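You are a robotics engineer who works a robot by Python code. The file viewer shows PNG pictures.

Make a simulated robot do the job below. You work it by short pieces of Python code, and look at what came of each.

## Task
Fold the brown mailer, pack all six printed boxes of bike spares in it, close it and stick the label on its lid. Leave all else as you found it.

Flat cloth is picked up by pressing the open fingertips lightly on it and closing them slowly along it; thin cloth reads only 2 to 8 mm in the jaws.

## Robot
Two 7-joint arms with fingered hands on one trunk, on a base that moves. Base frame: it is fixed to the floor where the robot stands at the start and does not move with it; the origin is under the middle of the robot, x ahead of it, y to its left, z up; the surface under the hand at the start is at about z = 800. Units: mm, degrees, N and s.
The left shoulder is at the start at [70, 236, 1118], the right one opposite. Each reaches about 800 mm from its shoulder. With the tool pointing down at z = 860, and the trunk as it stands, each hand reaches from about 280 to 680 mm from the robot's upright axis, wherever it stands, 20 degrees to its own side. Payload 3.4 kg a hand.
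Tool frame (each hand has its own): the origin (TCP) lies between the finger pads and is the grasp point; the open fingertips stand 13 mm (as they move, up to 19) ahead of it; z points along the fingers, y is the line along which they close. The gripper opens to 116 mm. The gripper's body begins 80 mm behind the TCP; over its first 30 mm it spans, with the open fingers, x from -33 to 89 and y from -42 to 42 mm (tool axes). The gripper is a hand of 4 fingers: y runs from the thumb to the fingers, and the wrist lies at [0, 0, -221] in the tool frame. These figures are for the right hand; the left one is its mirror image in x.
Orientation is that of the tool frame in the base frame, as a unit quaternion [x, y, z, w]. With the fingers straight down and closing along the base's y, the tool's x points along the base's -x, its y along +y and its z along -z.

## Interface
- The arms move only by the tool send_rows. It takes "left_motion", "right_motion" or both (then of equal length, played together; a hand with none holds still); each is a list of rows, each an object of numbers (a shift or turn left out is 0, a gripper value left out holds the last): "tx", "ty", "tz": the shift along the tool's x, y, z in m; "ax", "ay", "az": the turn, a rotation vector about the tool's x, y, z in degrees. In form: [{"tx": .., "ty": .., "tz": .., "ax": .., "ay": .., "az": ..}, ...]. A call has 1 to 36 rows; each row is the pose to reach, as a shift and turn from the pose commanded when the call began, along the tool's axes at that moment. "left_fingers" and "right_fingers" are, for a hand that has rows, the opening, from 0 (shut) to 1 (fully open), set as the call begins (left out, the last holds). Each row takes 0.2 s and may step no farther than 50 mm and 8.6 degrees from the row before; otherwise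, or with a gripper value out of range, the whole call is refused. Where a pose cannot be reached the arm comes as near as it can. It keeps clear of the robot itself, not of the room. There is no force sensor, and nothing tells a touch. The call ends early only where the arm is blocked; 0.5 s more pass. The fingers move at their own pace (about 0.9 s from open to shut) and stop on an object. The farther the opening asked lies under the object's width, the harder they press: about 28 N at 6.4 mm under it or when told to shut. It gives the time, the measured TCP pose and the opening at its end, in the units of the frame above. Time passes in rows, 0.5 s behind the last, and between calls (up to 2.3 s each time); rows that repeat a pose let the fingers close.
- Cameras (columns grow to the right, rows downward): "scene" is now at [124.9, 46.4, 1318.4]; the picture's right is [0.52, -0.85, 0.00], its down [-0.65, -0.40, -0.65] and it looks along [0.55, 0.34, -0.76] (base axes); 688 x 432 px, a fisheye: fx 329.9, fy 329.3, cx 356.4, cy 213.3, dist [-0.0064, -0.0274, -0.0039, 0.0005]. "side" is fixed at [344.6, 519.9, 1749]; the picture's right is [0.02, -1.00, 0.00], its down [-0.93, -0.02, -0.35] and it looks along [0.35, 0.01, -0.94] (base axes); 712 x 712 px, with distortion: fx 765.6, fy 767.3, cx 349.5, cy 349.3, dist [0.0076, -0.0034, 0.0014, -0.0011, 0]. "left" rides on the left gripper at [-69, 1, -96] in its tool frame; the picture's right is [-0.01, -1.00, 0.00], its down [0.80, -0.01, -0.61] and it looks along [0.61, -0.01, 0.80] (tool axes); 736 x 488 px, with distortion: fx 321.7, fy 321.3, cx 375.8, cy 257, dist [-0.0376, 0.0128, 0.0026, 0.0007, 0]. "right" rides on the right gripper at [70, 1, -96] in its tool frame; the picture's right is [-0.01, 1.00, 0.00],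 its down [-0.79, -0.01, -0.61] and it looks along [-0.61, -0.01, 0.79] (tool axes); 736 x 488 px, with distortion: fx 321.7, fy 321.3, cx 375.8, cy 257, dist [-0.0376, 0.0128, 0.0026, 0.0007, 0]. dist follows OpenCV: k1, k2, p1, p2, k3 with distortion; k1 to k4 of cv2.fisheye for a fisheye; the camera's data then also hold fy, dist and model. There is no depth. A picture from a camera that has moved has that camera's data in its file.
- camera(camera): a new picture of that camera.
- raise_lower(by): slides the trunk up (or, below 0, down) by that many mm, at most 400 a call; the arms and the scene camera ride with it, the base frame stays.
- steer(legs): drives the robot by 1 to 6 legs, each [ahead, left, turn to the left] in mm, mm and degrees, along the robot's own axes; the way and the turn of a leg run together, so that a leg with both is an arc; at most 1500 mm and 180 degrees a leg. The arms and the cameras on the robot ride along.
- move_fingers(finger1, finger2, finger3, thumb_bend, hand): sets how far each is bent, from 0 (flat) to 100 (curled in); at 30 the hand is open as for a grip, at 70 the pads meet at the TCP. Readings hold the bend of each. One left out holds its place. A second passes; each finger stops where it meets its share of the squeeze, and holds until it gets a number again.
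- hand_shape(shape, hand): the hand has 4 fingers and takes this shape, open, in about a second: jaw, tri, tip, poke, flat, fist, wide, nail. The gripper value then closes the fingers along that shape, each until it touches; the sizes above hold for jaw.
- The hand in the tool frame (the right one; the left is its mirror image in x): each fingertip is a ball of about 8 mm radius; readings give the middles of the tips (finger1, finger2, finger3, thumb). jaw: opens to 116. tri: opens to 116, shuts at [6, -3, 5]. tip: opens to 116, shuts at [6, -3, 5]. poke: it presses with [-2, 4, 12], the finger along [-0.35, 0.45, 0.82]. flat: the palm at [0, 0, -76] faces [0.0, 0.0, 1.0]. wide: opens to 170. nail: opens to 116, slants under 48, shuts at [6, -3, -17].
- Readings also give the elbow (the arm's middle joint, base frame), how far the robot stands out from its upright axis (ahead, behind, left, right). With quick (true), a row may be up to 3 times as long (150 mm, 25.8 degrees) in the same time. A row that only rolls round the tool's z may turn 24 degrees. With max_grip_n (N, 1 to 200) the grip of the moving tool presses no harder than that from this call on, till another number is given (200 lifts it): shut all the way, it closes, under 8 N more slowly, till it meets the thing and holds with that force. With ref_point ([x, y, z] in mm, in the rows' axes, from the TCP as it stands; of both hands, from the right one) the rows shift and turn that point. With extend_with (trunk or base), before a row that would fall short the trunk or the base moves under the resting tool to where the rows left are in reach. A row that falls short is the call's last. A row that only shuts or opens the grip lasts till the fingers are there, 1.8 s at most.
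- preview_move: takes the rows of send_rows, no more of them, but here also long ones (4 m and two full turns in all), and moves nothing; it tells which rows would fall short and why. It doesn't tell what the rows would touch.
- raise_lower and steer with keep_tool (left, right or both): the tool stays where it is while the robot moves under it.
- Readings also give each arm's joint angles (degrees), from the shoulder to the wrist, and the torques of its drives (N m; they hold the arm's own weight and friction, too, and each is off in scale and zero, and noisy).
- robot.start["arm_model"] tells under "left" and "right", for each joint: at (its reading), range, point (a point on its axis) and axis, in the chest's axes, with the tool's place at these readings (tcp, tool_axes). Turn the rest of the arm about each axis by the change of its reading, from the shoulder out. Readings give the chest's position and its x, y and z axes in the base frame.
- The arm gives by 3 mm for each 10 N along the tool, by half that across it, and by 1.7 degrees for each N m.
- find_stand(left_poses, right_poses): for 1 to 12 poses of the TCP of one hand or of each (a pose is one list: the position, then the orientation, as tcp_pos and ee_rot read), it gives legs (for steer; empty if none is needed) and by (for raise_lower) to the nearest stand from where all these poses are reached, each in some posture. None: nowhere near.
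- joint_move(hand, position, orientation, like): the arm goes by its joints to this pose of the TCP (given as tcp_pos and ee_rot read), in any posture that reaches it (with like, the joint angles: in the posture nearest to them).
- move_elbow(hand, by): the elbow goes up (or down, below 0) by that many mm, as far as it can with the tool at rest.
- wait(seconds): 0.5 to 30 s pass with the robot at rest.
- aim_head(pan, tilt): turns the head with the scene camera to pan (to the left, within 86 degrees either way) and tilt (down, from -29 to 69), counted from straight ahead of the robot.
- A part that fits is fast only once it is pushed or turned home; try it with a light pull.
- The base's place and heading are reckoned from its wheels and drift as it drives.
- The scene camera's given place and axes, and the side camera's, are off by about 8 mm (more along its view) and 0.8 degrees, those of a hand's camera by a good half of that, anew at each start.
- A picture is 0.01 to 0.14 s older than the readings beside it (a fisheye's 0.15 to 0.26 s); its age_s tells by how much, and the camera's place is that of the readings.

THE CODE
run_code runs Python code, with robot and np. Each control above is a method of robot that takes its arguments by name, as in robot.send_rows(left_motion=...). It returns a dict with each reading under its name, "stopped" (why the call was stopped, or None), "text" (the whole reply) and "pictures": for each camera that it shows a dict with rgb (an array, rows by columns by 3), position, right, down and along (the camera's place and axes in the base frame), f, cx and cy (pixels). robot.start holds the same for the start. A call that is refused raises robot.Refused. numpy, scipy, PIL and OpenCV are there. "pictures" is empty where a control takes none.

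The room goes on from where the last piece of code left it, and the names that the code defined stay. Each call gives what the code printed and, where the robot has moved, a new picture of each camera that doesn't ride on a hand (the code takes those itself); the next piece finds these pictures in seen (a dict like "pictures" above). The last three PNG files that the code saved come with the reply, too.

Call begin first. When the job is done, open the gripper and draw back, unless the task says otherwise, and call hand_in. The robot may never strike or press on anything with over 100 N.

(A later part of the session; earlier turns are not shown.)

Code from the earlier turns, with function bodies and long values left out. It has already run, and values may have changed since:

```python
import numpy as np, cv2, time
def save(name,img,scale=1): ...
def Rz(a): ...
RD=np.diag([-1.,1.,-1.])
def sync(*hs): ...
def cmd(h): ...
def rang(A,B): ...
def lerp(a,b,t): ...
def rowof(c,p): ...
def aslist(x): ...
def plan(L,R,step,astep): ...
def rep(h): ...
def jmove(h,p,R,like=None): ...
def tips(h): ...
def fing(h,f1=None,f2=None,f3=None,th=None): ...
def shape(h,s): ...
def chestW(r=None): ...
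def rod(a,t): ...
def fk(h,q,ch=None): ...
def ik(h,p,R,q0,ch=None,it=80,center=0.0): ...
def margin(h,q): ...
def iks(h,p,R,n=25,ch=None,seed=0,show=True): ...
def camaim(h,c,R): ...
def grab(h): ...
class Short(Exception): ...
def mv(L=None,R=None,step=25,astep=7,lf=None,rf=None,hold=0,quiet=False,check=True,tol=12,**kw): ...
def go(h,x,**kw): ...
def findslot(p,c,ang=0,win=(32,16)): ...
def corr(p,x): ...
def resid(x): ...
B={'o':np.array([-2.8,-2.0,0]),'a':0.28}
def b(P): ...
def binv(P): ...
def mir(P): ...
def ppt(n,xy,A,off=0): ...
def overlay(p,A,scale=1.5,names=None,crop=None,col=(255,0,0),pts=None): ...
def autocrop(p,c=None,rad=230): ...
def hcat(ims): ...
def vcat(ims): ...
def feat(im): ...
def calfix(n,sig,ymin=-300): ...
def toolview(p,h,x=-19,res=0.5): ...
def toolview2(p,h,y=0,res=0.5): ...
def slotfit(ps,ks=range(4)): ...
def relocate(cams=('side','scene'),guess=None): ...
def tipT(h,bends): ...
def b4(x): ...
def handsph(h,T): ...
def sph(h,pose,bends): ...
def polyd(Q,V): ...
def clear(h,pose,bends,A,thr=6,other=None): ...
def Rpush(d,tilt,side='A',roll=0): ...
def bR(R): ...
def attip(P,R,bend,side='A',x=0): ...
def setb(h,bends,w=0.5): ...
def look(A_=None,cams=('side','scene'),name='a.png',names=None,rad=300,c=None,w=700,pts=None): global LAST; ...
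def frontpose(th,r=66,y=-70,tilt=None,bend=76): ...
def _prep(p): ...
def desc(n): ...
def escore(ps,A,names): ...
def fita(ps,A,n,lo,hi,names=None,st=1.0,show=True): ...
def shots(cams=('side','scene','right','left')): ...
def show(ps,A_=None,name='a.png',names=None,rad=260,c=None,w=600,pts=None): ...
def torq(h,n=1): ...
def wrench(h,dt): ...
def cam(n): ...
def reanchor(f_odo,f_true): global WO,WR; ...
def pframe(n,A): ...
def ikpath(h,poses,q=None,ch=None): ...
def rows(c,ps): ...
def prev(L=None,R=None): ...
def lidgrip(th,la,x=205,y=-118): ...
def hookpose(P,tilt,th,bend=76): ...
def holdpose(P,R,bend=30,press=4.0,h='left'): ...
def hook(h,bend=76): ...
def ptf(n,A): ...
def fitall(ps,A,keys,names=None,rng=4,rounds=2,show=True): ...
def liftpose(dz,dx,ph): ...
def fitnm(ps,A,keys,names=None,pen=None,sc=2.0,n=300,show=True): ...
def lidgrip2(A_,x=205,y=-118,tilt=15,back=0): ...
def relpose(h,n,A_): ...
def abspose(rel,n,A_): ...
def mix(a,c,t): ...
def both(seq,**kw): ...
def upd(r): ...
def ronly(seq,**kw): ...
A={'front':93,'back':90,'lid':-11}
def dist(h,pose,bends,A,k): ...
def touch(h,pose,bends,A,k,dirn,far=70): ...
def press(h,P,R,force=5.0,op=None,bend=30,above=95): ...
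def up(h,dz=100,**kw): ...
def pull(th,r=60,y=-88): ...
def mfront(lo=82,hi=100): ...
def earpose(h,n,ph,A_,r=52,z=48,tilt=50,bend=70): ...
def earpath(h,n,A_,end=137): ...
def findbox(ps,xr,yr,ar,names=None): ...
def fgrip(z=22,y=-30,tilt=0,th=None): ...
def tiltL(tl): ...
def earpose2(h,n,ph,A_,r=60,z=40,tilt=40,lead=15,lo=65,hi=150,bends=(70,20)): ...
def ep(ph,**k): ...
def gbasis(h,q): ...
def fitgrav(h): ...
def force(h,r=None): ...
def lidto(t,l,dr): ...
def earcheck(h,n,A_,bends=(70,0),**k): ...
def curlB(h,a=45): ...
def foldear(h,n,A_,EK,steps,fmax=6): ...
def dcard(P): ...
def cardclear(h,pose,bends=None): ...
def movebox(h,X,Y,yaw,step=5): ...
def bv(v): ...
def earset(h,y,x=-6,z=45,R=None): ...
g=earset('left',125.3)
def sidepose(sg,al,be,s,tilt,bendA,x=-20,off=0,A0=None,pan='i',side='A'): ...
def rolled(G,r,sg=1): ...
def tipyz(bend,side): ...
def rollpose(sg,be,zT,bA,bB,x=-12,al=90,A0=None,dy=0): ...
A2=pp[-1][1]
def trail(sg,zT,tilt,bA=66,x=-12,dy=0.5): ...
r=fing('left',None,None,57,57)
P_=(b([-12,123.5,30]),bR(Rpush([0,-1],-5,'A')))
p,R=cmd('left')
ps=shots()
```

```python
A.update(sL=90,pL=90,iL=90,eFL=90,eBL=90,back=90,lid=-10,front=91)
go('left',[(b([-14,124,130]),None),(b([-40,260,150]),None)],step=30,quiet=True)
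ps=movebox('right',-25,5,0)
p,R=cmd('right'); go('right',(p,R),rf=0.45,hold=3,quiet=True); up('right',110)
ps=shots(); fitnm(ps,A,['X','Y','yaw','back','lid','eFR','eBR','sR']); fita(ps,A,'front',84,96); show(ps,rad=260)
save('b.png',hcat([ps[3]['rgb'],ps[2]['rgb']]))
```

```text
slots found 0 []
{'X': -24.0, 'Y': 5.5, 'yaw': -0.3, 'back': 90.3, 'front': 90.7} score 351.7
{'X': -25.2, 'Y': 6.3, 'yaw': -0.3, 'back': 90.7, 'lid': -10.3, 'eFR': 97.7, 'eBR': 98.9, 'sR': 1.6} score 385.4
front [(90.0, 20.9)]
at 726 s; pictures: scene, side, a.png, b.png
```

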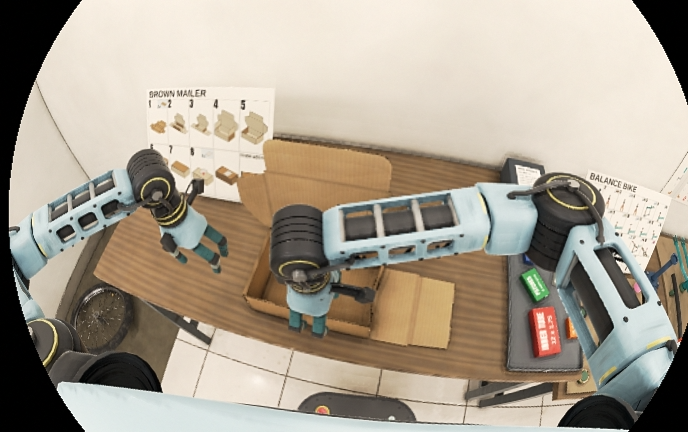

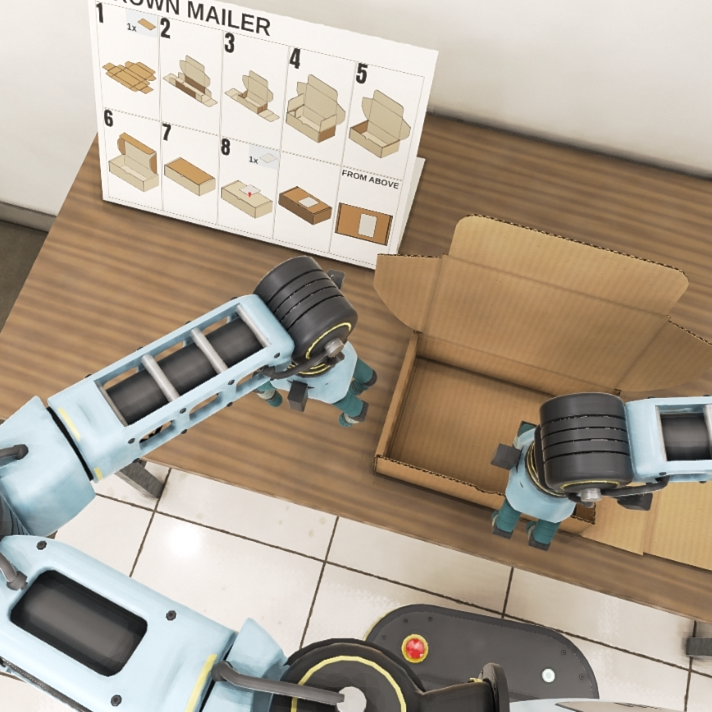

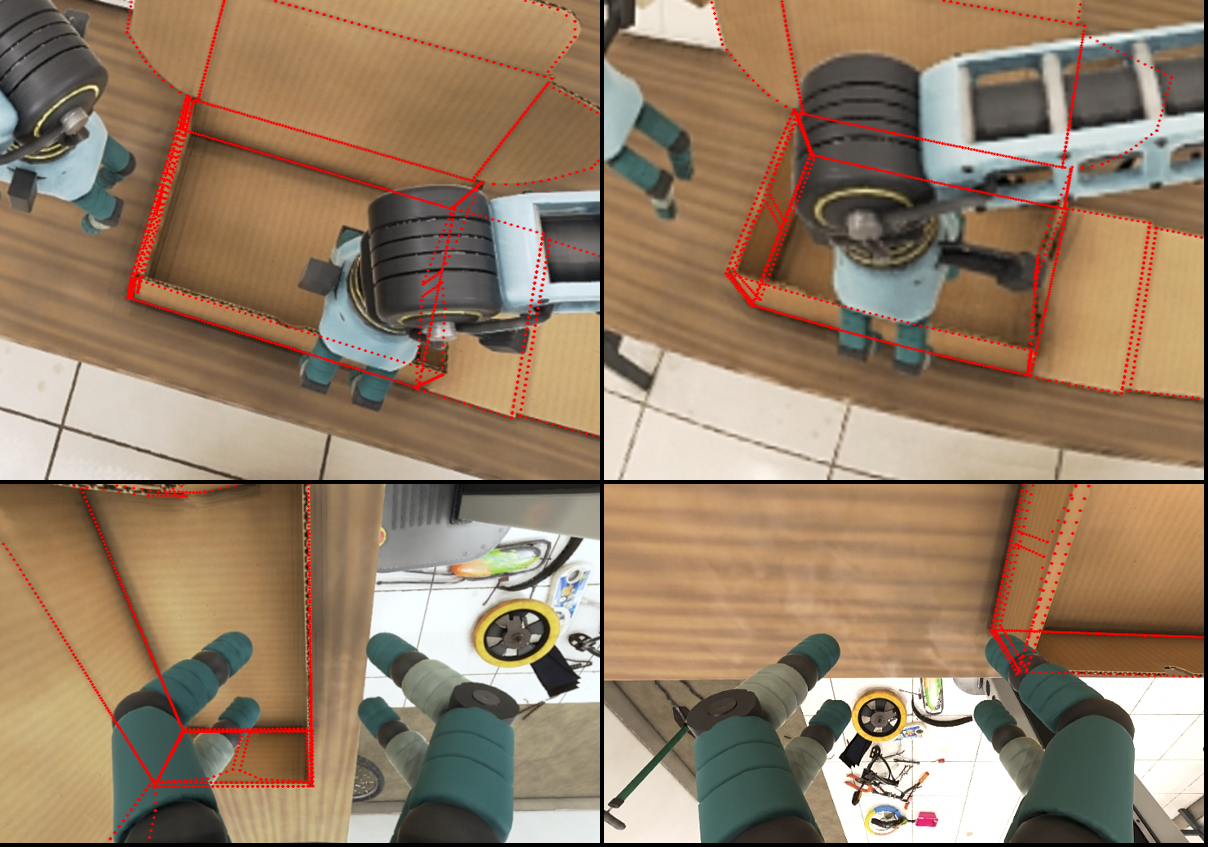

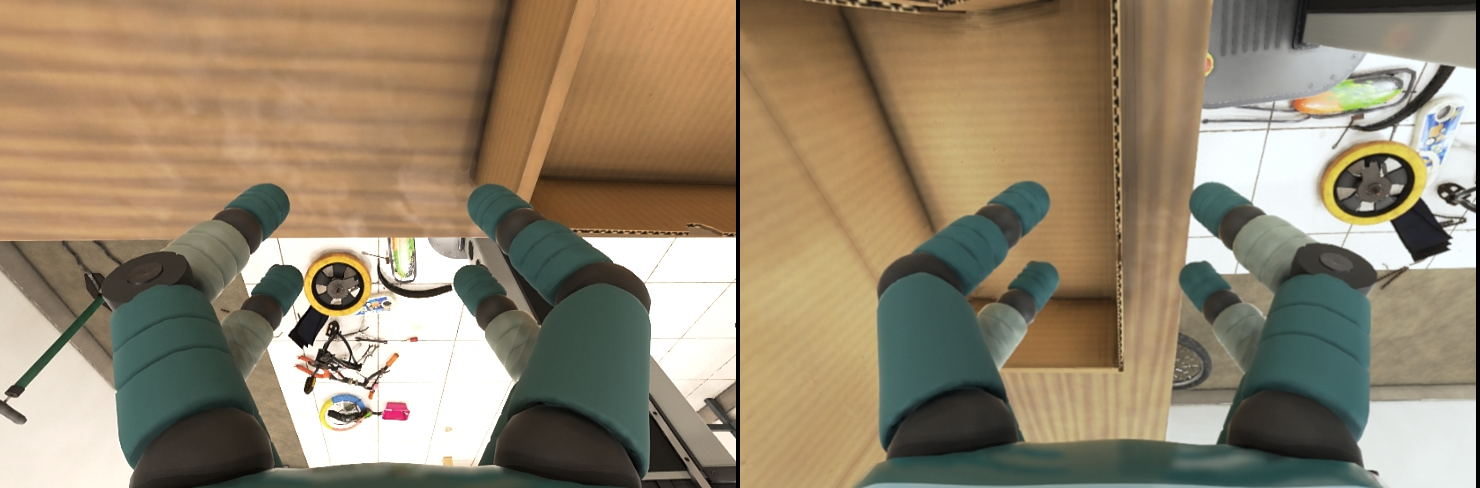

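```python
R180=bR(Rz(180)@RD)
go('right',(b([-12,-160,135]),R180),step=30,astep=12,rf=1.0)
g=fgrip(22,40); print(clear('left',g,50,A,other=(cmd('right'),None)))
go('left',(g[0]+[0,0,110],g[1]),step=30,astep=12,lf=0.45)
ps=shots(); fitnm(ps,A,['X','Y','yaw','back','lid','eFR','eBR','sR']); fita(ps,A,'front',84,96); show(ps,rad=260)
save('b.png',hcat([ps[3]['rgb'],ps[2]['rgb']]))
```

```text
Traceback (most recent call last):
  File "code100", line 2, in <module>
    go('right',(b([-12,-160,135]),R180),step=30,astep=12,rf=1.0)
    ~~^^^^^^^^^^^^^^^^^^^^^^^^^^^^^^^^^^^^^^^^^^^^^^^^^^^^^^^^^^
Refused: row 1 steps farther than a row can; nothing moved
at 726 s; pictures: scene, side
```

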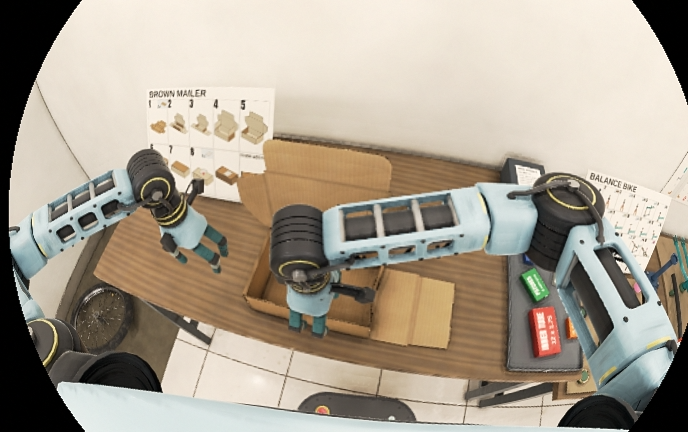

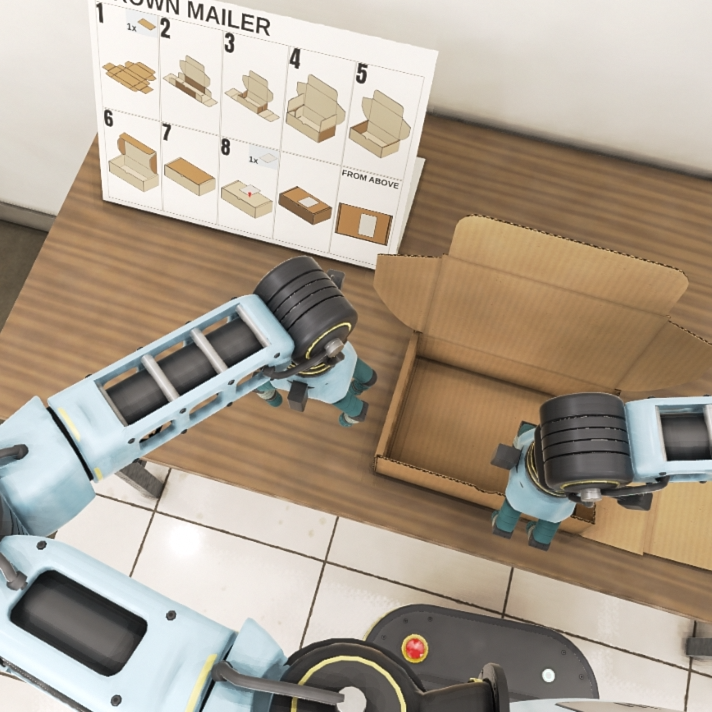

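```python
go('right',(b([-12,-140,135]),R180),step=30,astep=8,rf=1.0)
g=fgrip(22,40); print(clear('left',g,50,A,other=(cmd('right'),None)))
go('left',(g[0]+[0,0,110],g[1]),step=30,astep=8,lf=0.45)
ps=shots(); fitnm(ps,A,['X','Y','yaw','back','lid','eFR','eBR','sR']); fita(ps,A,'front',84,96); show(ps,rad=260)
save('b.png',hcat([ps[3]['rgb'],ps[2]['rgb']]))
```

```text
right pos [ -38.3 -132.2  134.4] err [-0.3  1.4 -0.6] rot err [-0.   0.1  0. ] open 115.9 bend [30.0, 30.0, 30.0, 29.0] q [85, 23, -106, 110, -100, 75, 6]
[]
left pos [-105.8   47.9  130.4] err [ 0.7  1.2 -1.6] rot err [0.1 0.3 0.1] open 51.2 bend [52.0, 53.0, 52.0, 52.0] q [56, 57, -81, 134, -117, 88, 69]
{'X': -25.8, 'Y': 2.3, 'yaw': 0.0, 'back': 90.6, 'lid': -10.4, 'eFR': 98.7, 'eBR': 100.2, 'sR': 0.2} score 404.6
front [(93.0, 18.9), (84.0, -3.8)]
at 732 s; pictures: scene, side, a.png, b.png
```

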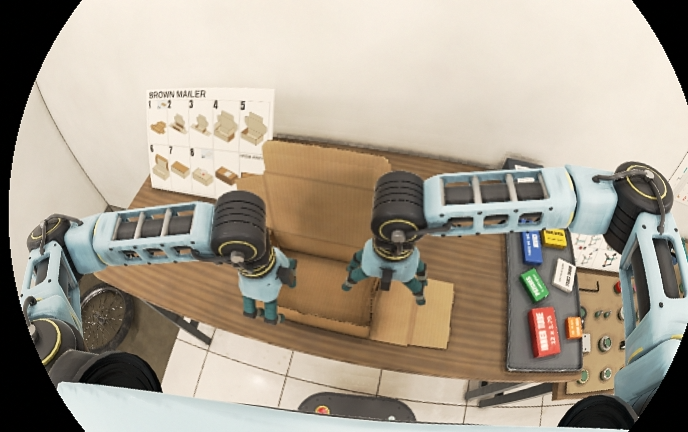

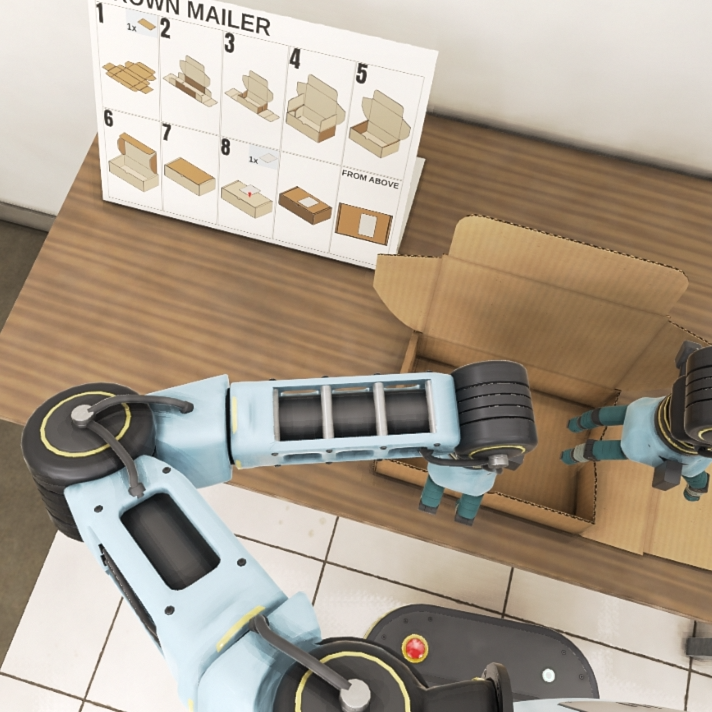

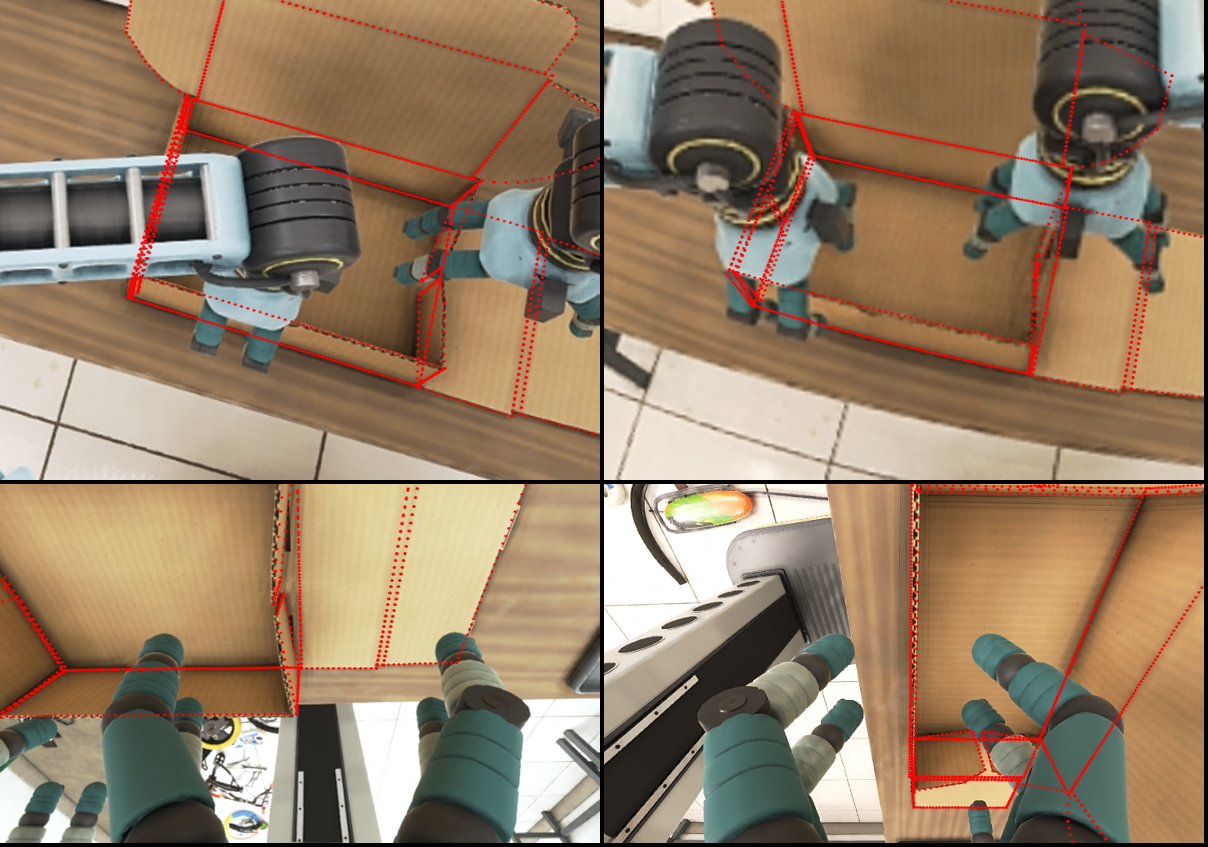

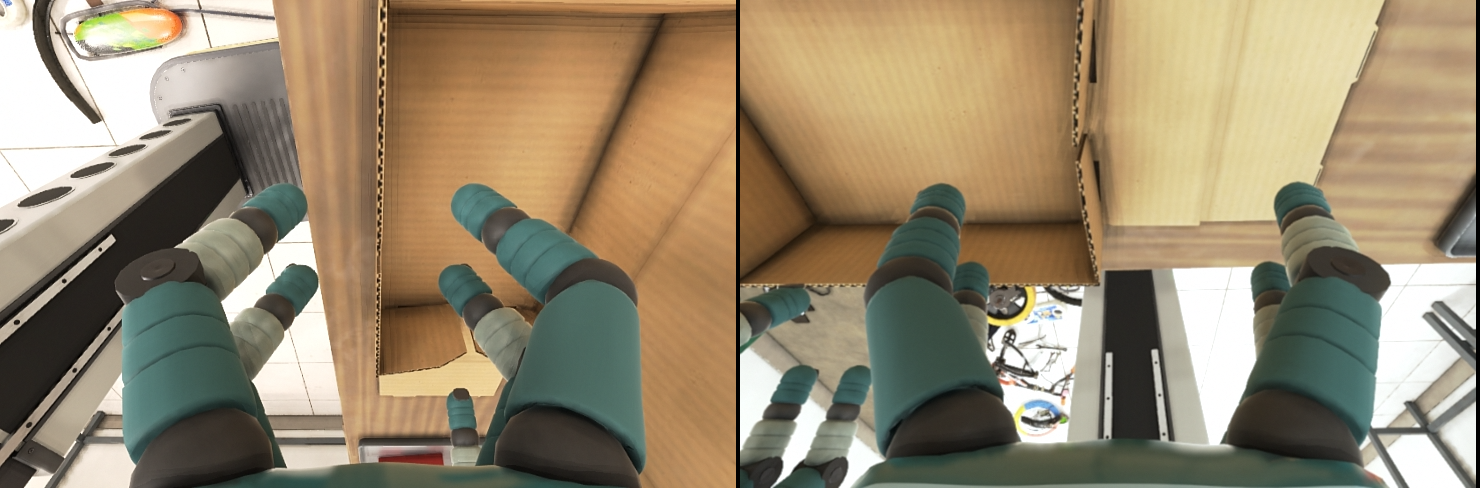

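```python
B['o'],B['a']=np.array([-25.5,3.5,0]),-0.1; A['front']=91
g=fgrip(22,40); go('left',g,step=15,quiet=True); go('left',g,lf=0,hold=4); print(force('left'))
e=earset('right',125.3); print(clear('right',e,45,A,other=(cmd('left'),None)))
go('right',(e[0]+[0,0,85],e[1]),rf=0.55,step=20,quiet=True); go('right',e,step=15)
ps=shots(); show(ps,rad=260); save('b.png',hcat([ps[3]['rgb'],ps[2]['rgb']]))
```

```text
left pos [-107.8   43.9   22.5] err [-1.2  0.2  0.5] rot err [ 0.3  0.  -0.1] open 4.9 bend [72.0, 72.0, 70.0, 68.0] q [46, 51, -89, 120, -131, 76, 67]
[ 0.3 -0.3  1. ]
['dR:cam 5']
right pos [ -31.9 -121.5   44.1] err [-0.2  0.2 -0.9] rot err [-0.1  0.2 -0.3] open 64.5 bend [48.0, 48.0, 48.0, 48.0] q [76, 16, -111, 97, -108, 67, 4]
at 740 s; pictures: scene, side, a.png, b.png
```

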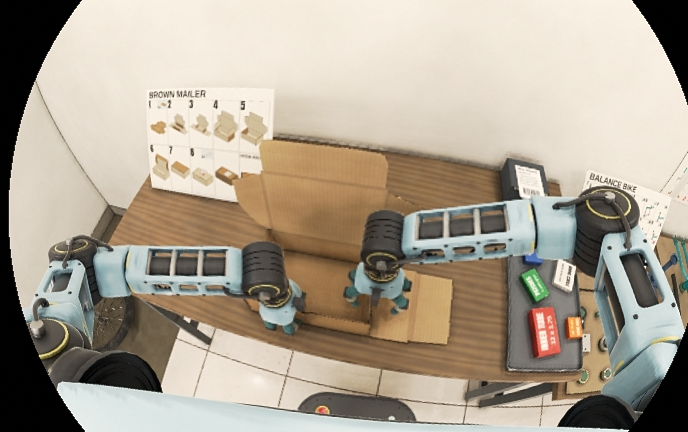

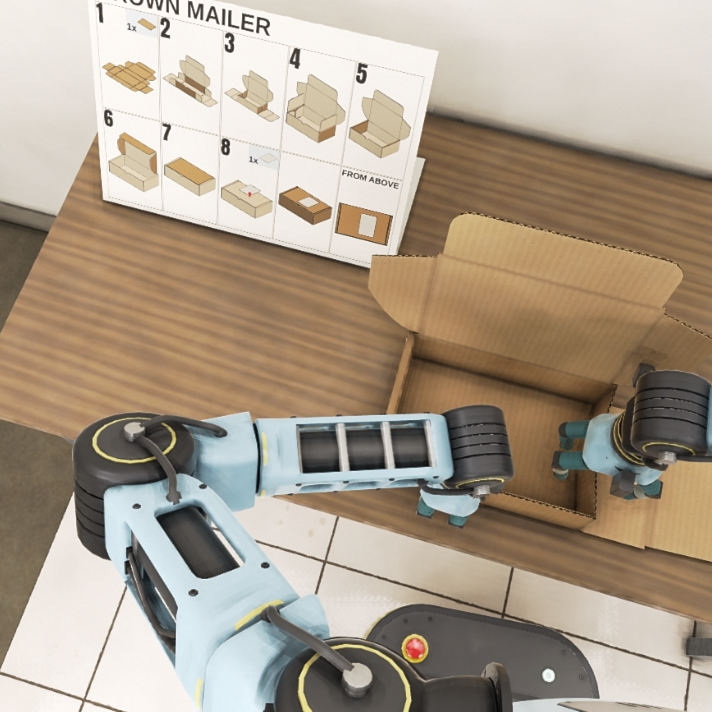

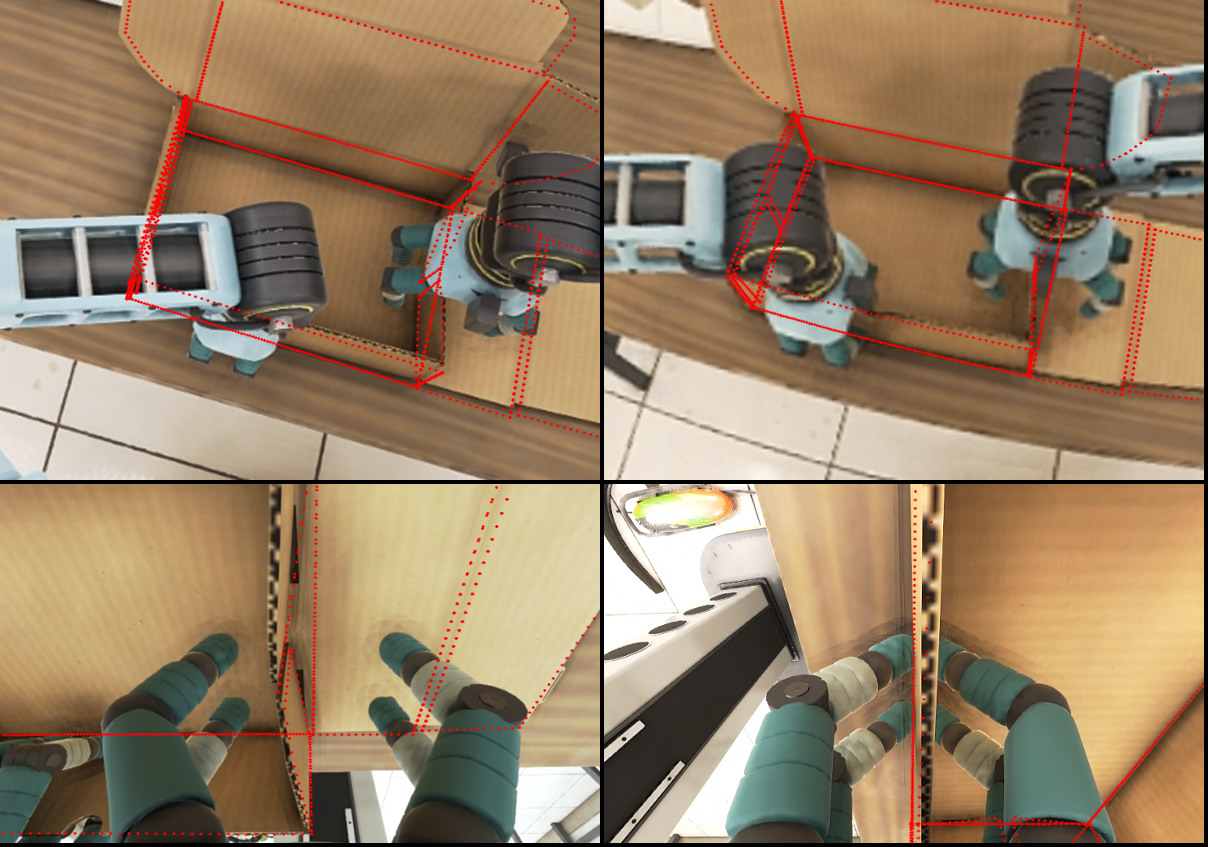

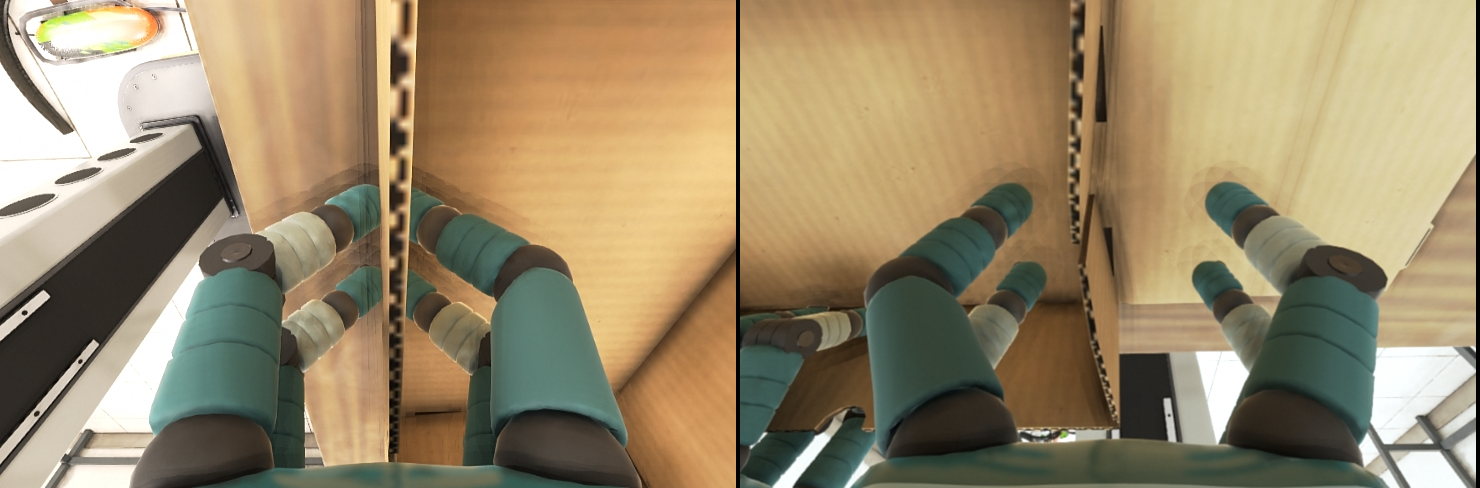

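```python
fitnm(ps,A,['X','Y','yaw','back','lid']); f=slotfit(ps); print(f); fitnm(ps,A,['eFR','eBR']); fita(ps,A,'front',84,96)
e=earset('right',125.8,x=-8); go('right',e,step=15,quiet=True)
go('right',e,rf=0.0,hold=10,max_grip_n=6); print(np.round(binv(tips('right')),1).tolist(),force('right'))
ps=shots(); A2={**A,'eFR':90,'eBR':90}; fitnm(ps,A2,['eFR','eBR']); show(ps,A2,rad=260); save('b.png',hcat([ps[3]['rgb'],ps[2]['rgb']]))
```

```text
{'X': -23.4, 'Y': 4.3, 'yaw': 0.4, 'back': 90.0, 'lid': -10.0} score 291.1
slots found 0 []
None
{'eFR': 99.8, 'eBR': 100.0} score 291.3
front [(92.0, 9.8)]
right pos [ -32.2 -120.4   43.5] err [-1.7  1.2 -1.5] rot err [0.1 0.4 0.1] open 0.1 bend [69.0, 71.0, 69.0, 70.0] q [76, 16, -111, 97, -108, 67, 2]
[[9.0, -133.2, 38.7], [-29.1, -128.8, 38.2], [-28.6, -115.6, 39.9], [8.5, -118.5, 38.6]] [ 0.3 -0.4  1.1]
{'eFR': 94.5, 'eBR': 93.2} score 278.3
at 744 s; pictures: scene, side, a.png, b.png
```

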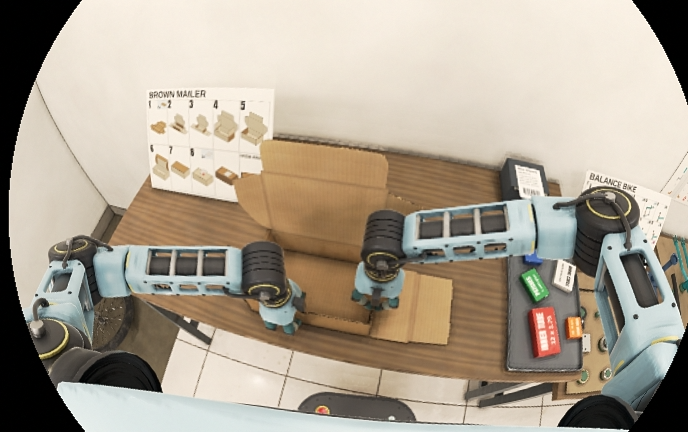

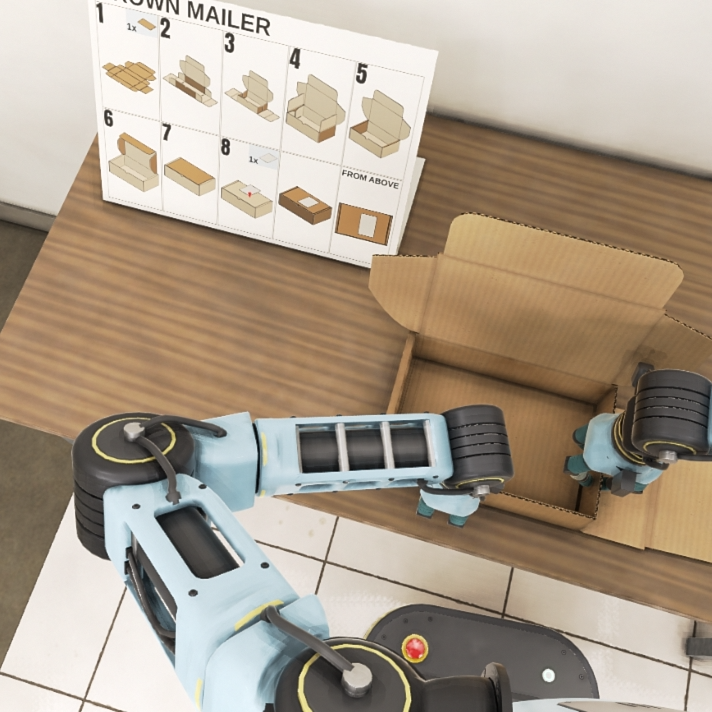

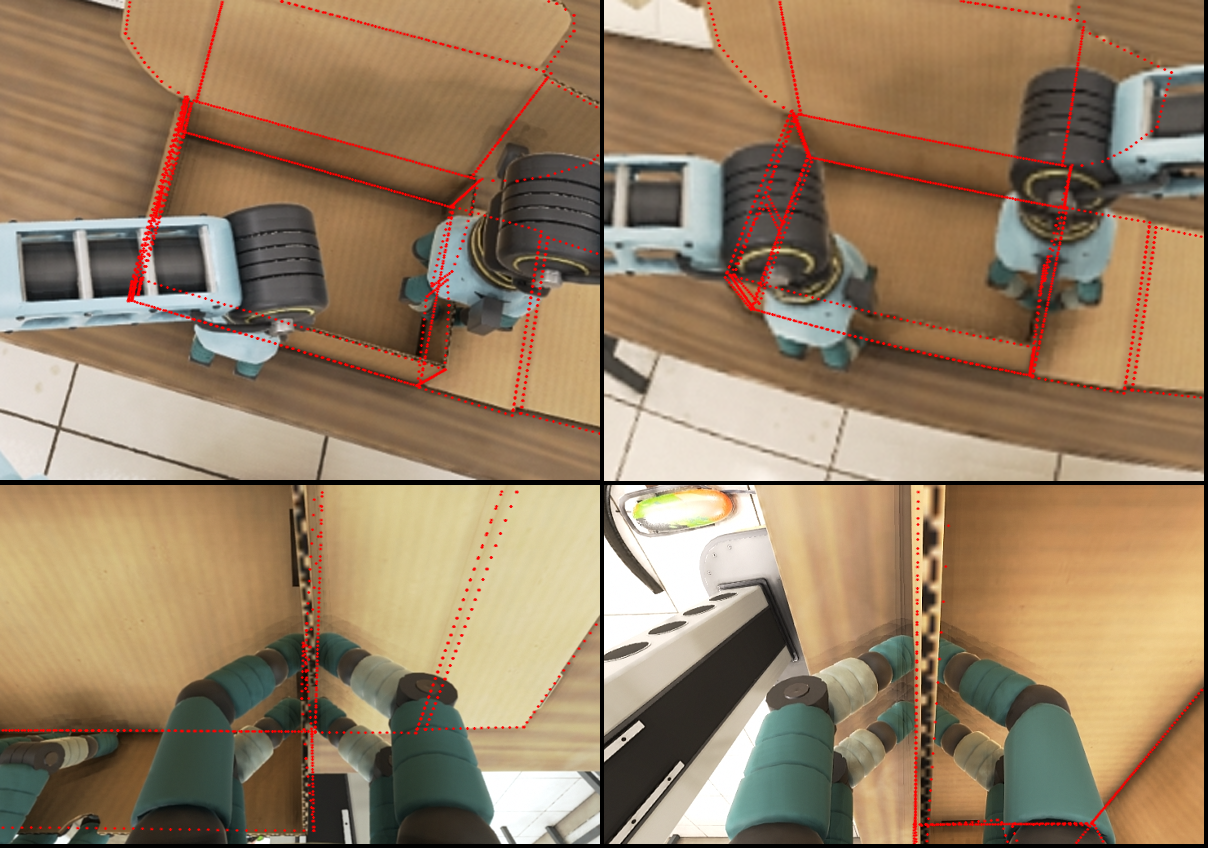

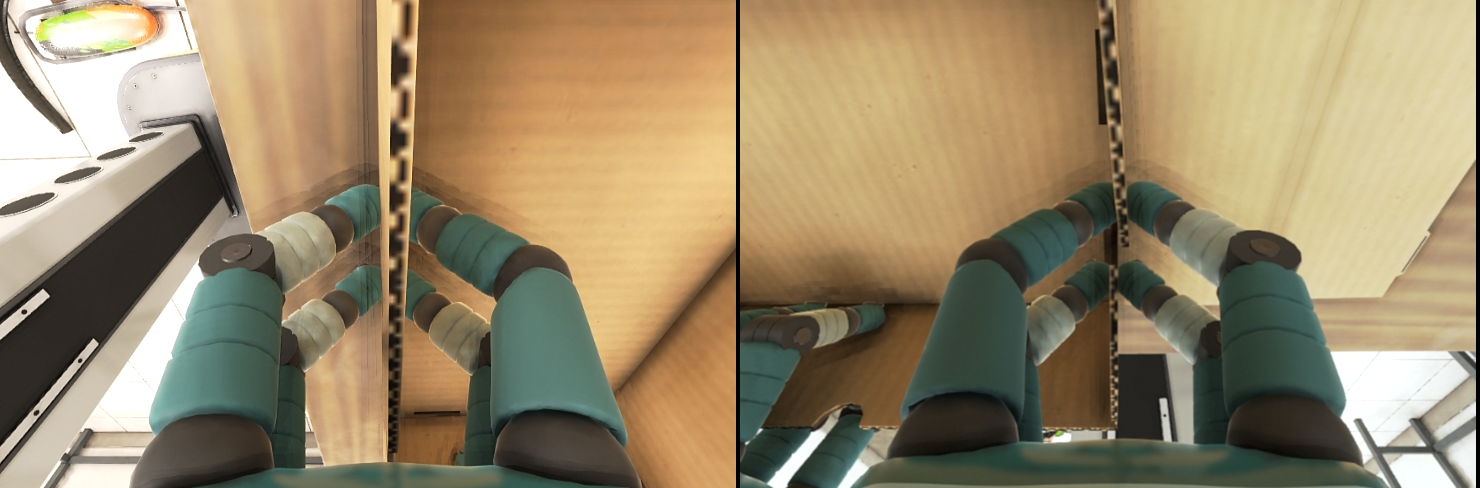

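```python
go('right',earset('right',128.3,x=-8),hold=2,quiet=True); print(np.round(binv(tips('right')),1).tolist(),force('right'))
go('right',earset('right',126,x=-8),rf=0.55,hold=3,max_grip_n=200,quiet=True); up('right',70)
ps=shots(); A.update(eFR=91,eBR=90); fitnm(ps,A,['X','Y','yaw']); fitnm(ps,A,['eFR','eBR']); show(ps,A,rad=260); save('b.png',cv2.resize(ps[2]['rgb'][:400,200:550],None,fx=2,fy=2))
```

```text
[[10.4, -136.5, 39.8], [-27.7, -132.2, 39.3], [-26.9, -118.0, 39.7], [10.0, -121.8, 39.7]] [ 0.5 -1.4  2.5]
{'X': -24.1, 'Y': 5.7, 'yaw': 1.0} score 339.4
{'eFR': 91.1, 'eBR': 90.1} score 339.6
at 748 s; pictures: scene, side, a.png, b.png
```

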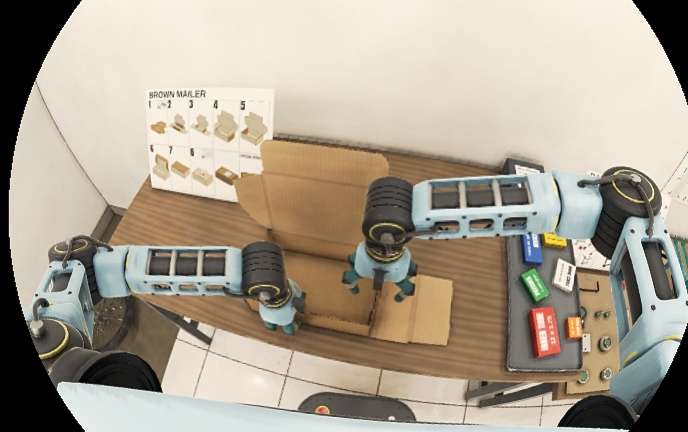

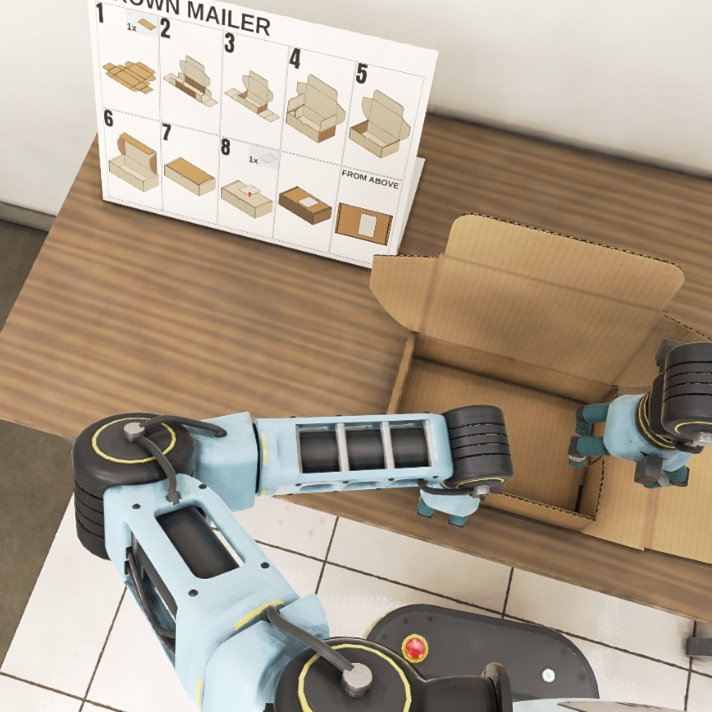

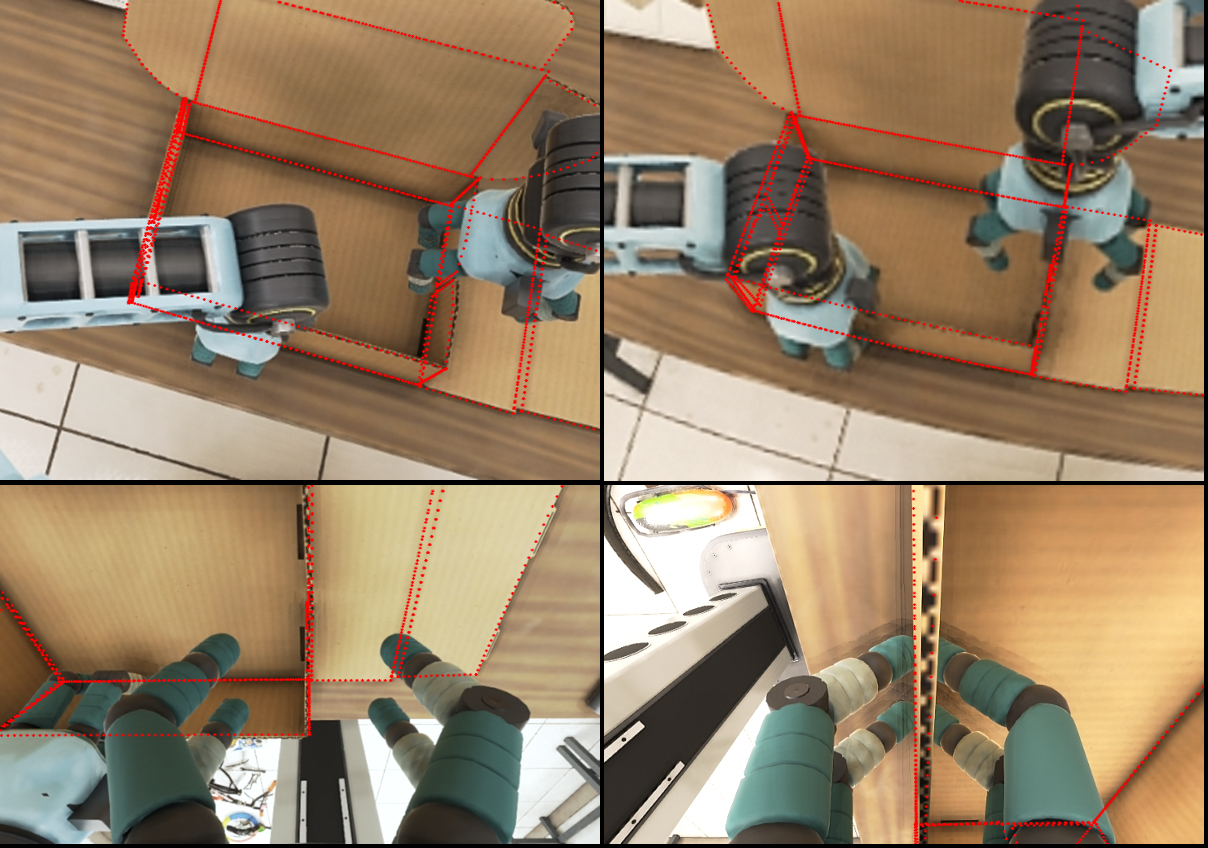

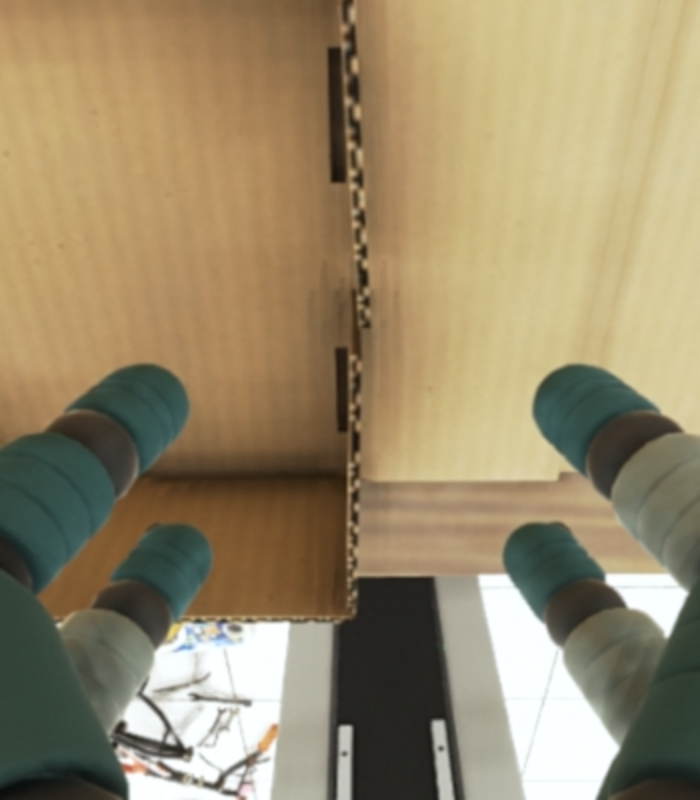

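```python
def rollpose(sg,be,zT,bA,bB,x=-12,al=90,A0=None,dy=0):
    n='L' if sg>0 else 'R'; A2={**(A0 or A),'s'+n:al,'p'+n:be/2,'i'+n:be/2}
    T=binv(ppt('s'+n,[x,sg*(127.5+zT-1.4)],A2,off=-9.4-dy))[0]
    gap=np.linalg.norm(tipyz(bA,'A')-tipyz(bB,'B'))
    f=lambda s: binv(ppt('i'+n,[x,sg*(212.5+s)],A2,off=-9.4))[0]
    ss=np.linspace(15,110,191); d=np.array([np.linalg.norm(f(s)-T) for s in ss]); i0=d.argmin(); s=ss[i0+np.abs(d[i0:]-gap).argmin()]
    L=f(s); v=L-T; t0=tipyz(bB,'B')-tipyz(bA,'A')
    tilt=np.degrees(np.arctan2(v[2],-sg*v[1])-np.arctan2(-t0[1],-t0[0]))
    R=bR(Rpush([0,-sg],tilt,'A')); return attip(b(T),R,bA,'A'),A2,s,tilt
def trail(sg,zT,tilt,bA=66,x=-12,dy=0.5):
    return attip(b([x,sg*(127.5+9.4+dy),zT]),bR(Rpush([0,-sg],tilt,'A')),bA,'A')
R20=bR(Rpush([0,1],20,'A')); pre=attip(b([-20,-312,14]),R20,76)
other=(cmd('left'),None); path=[(pre[0]+[0,0,75],R20),pre]
for al,be,s,tilt in [(11,5,61,20),(35,16,60,22),(65,20,60,28),(89,36,60,34),(45,4,60,32)]:
    ps_,A2=sidepose(-1,al,be,s,tilt,76); path.append(ps_); print(al,clear('right',ps_,(76,25),A2,other=other))
path.append((path[-1][0]+[0,-110,20],path[-1][1]))
Pe,A2,s,tilt=rollpose(-1,40,55,66,31); Rr=Pe[1]
path.append((b([-12,-274,49]),Rr)); print(np.round(sph('right',path[-1],(66,31))[0][:,1].min()))
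for be,zT in [(40,55),(80,55),(110,52)]:
    P_,A2,s,tilt=rollpose(-1,be,zT,66,31); path.append(P_); print(be,clear('right',P_,(66,31),A2,other=other))
path.append(trail(-1,29,-5)); print(clear('right',path[-1],(66,66),{**A,'sR':90,'pR':90,'iR':90},other=other))
ikpath('right',path); prev(R=path)
```

```text
11 ['iR:d0 -2']
35 ['iR:t0 -0']
65 ['iR:t1 -0']
89 ['iR:t0 -0']
45 ['iR:t1 0']
-469.0
40 ['eFR:t1 3', 'eBR:t0 3', 'sR:t1 -0', 'iR:t2 0']
80 ['eFR:t1 3', 'eBR:t0 3', 'sR:t0 -0', 'iR:t2 0']
110 ['eFR:t1 3', 'eBR:t0 3', 'sR:t1 -0', 'iR:t2 0']
['eFR:t1 4', 'eBR:t0 3', 'sR:t1 0', 'iR:t3 2']
   q [70, 73, -104, 124, -104, 50, -33] m 20 err 0.0 0.0 elbow [-180. -619.  425.] wrist [ -37. -383.  295.]
   q [47, 66, -90, 113, -111, 46, -37] m 31 err 0.0 0.0 elbow [-180. -604.  374.] wrist [ -37. -383.  220.]
   q [42, 60, -83, 115, -116, 52, -30] m 29 err 0.0 0.0 elbow [-172. -588.  352.] wrist [ -38. -343.  231.]
   q [46, 61, -78, 123, -113, 60, -25] m 21 err 0.0 0.0 elbow [-164. -589.  363.] wrist [ -38. -319.  294.]
   q [51, 53, -77, 125, -111, 61, -17] m 19 err 0.0 0.0 elbow [-136. -563.  357.] wrist [ -39. -276.  331.]
   q [53, 41, -80, 119, -115, 56, -11] m 25 err 0.0 0.0 elbow [-108. -515.  337.] wrist [ -40. -219.  322.]
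   q [45, 65, -78, 123, -104, 48, -33] m 21 err 0.0 0.0 elbow [-177. -602.  374.] wrist [ -38. -346.  286.]
   q [39, 86, -71, 124, -82, 46, -60] m 20 err 0.0 0.0 elbow [-239. -644.  437.] wrist [ -38. -456.  306.]
   q [17, 63, -62, 93, -36, 45, -116] m 51 err 0.0 0.0 elbow [-225. -603.  333.] wrist [ -27. -469.  142.]
   q [25, 49, -68, 100, -59, 30, -90] m 44 err 0.0 0.0 elbow [-191. -555.  292.] wrist [ -30. -331.  162.]
   q [48, 45, -86, 111, -112, 41, -24] m 33 err 0.0 0.0 elbow [-129. -534.  328.] wrist [ -31. -258.  242.]
   q [59, 30, -92, 106, -120, 67, -6] m 38 err 0.0 0.0 elbow [ -82. -467.  337.] wrist [ -33. -173.  274.]
   q [67, 13, -104, 91, -114, 77, 0] m 36 err 0.0 0.0 elbow [ -56. -384.  356.] wrist [-34. -98. 253.]
ok
at 748 s; pictures: scene, side
```

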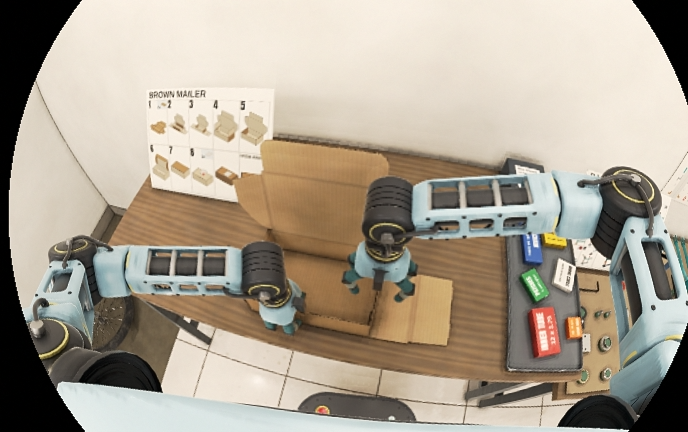

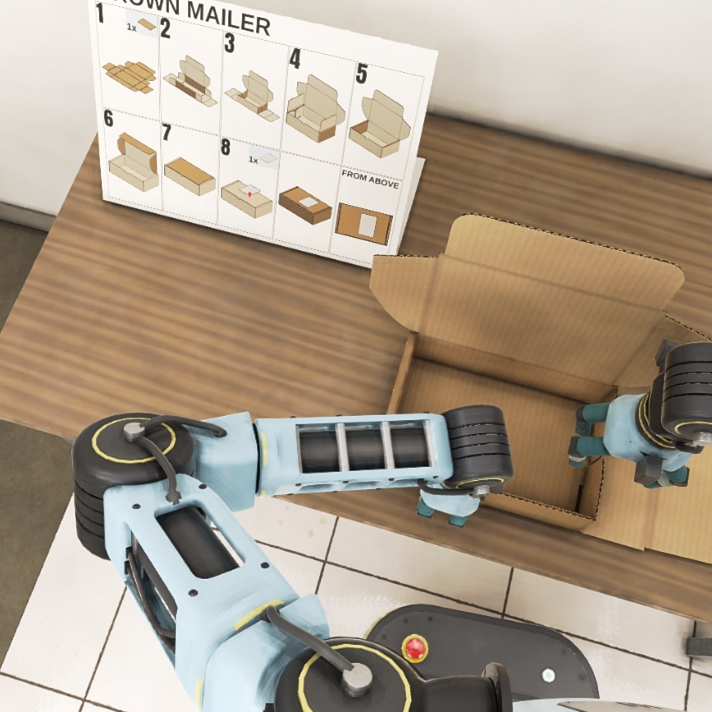

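```python
go('right',[(b([-20,-200,130]),None),(pre[0]+[0,0,75],R20)],step=30,max_grip_n=200)
hook('right')
G0=cmd('left')
go('right',pre,step=15)
go('left',rolled(G0,6,-1),step=4,astep=1.5)
ps=shots(); A2={**A,'roll':-6,'py':127.5}; fita(ps,A2,'sR',-10,6,names=['sR','iR']); show(ps,A2,rad=330,c=b([0,-80,40]))
```

```text
right pos [ -39.2 -307.4   86.8] err [-0.7 -0.3 -0.4] rot err [ 0.1 -0.2 -0.3] open 64.1 bend [48.0, 48.0, 48.0, 49.0] q [79, 72, -114, 125, -103, 47, -32]
[76.0, 75.0, 0.0, 5.0] [[19.1, -2.9, -2.5], [-19.4, -1.3, -2.2], [-18.4, -92.9, -10.6], [19.1, -91.8, -12.6]]
right pos [ -37.5 -308.7   12.8] err [ 1.  -1.7  0.6] rot err [-0.1 -0.1 -0.2] open 75.8 bend [76.0, 76.0, 0.0, 5.0] q [72, 64, -119, 114, -108, 36, -31]
left pos [-106.4   46.5   30.4] err [ 0.3  0.  -0.7] rot err [ 0.2 -0.1 -0.3] open 5.1 bend [72.0, 72.0, 71.0, 68.0] q [46, 57, -88, 122, -127, 69, 63]
sR [(-1.0, 8.5)]
at 758 s; pictures: scene, side, a.png
```

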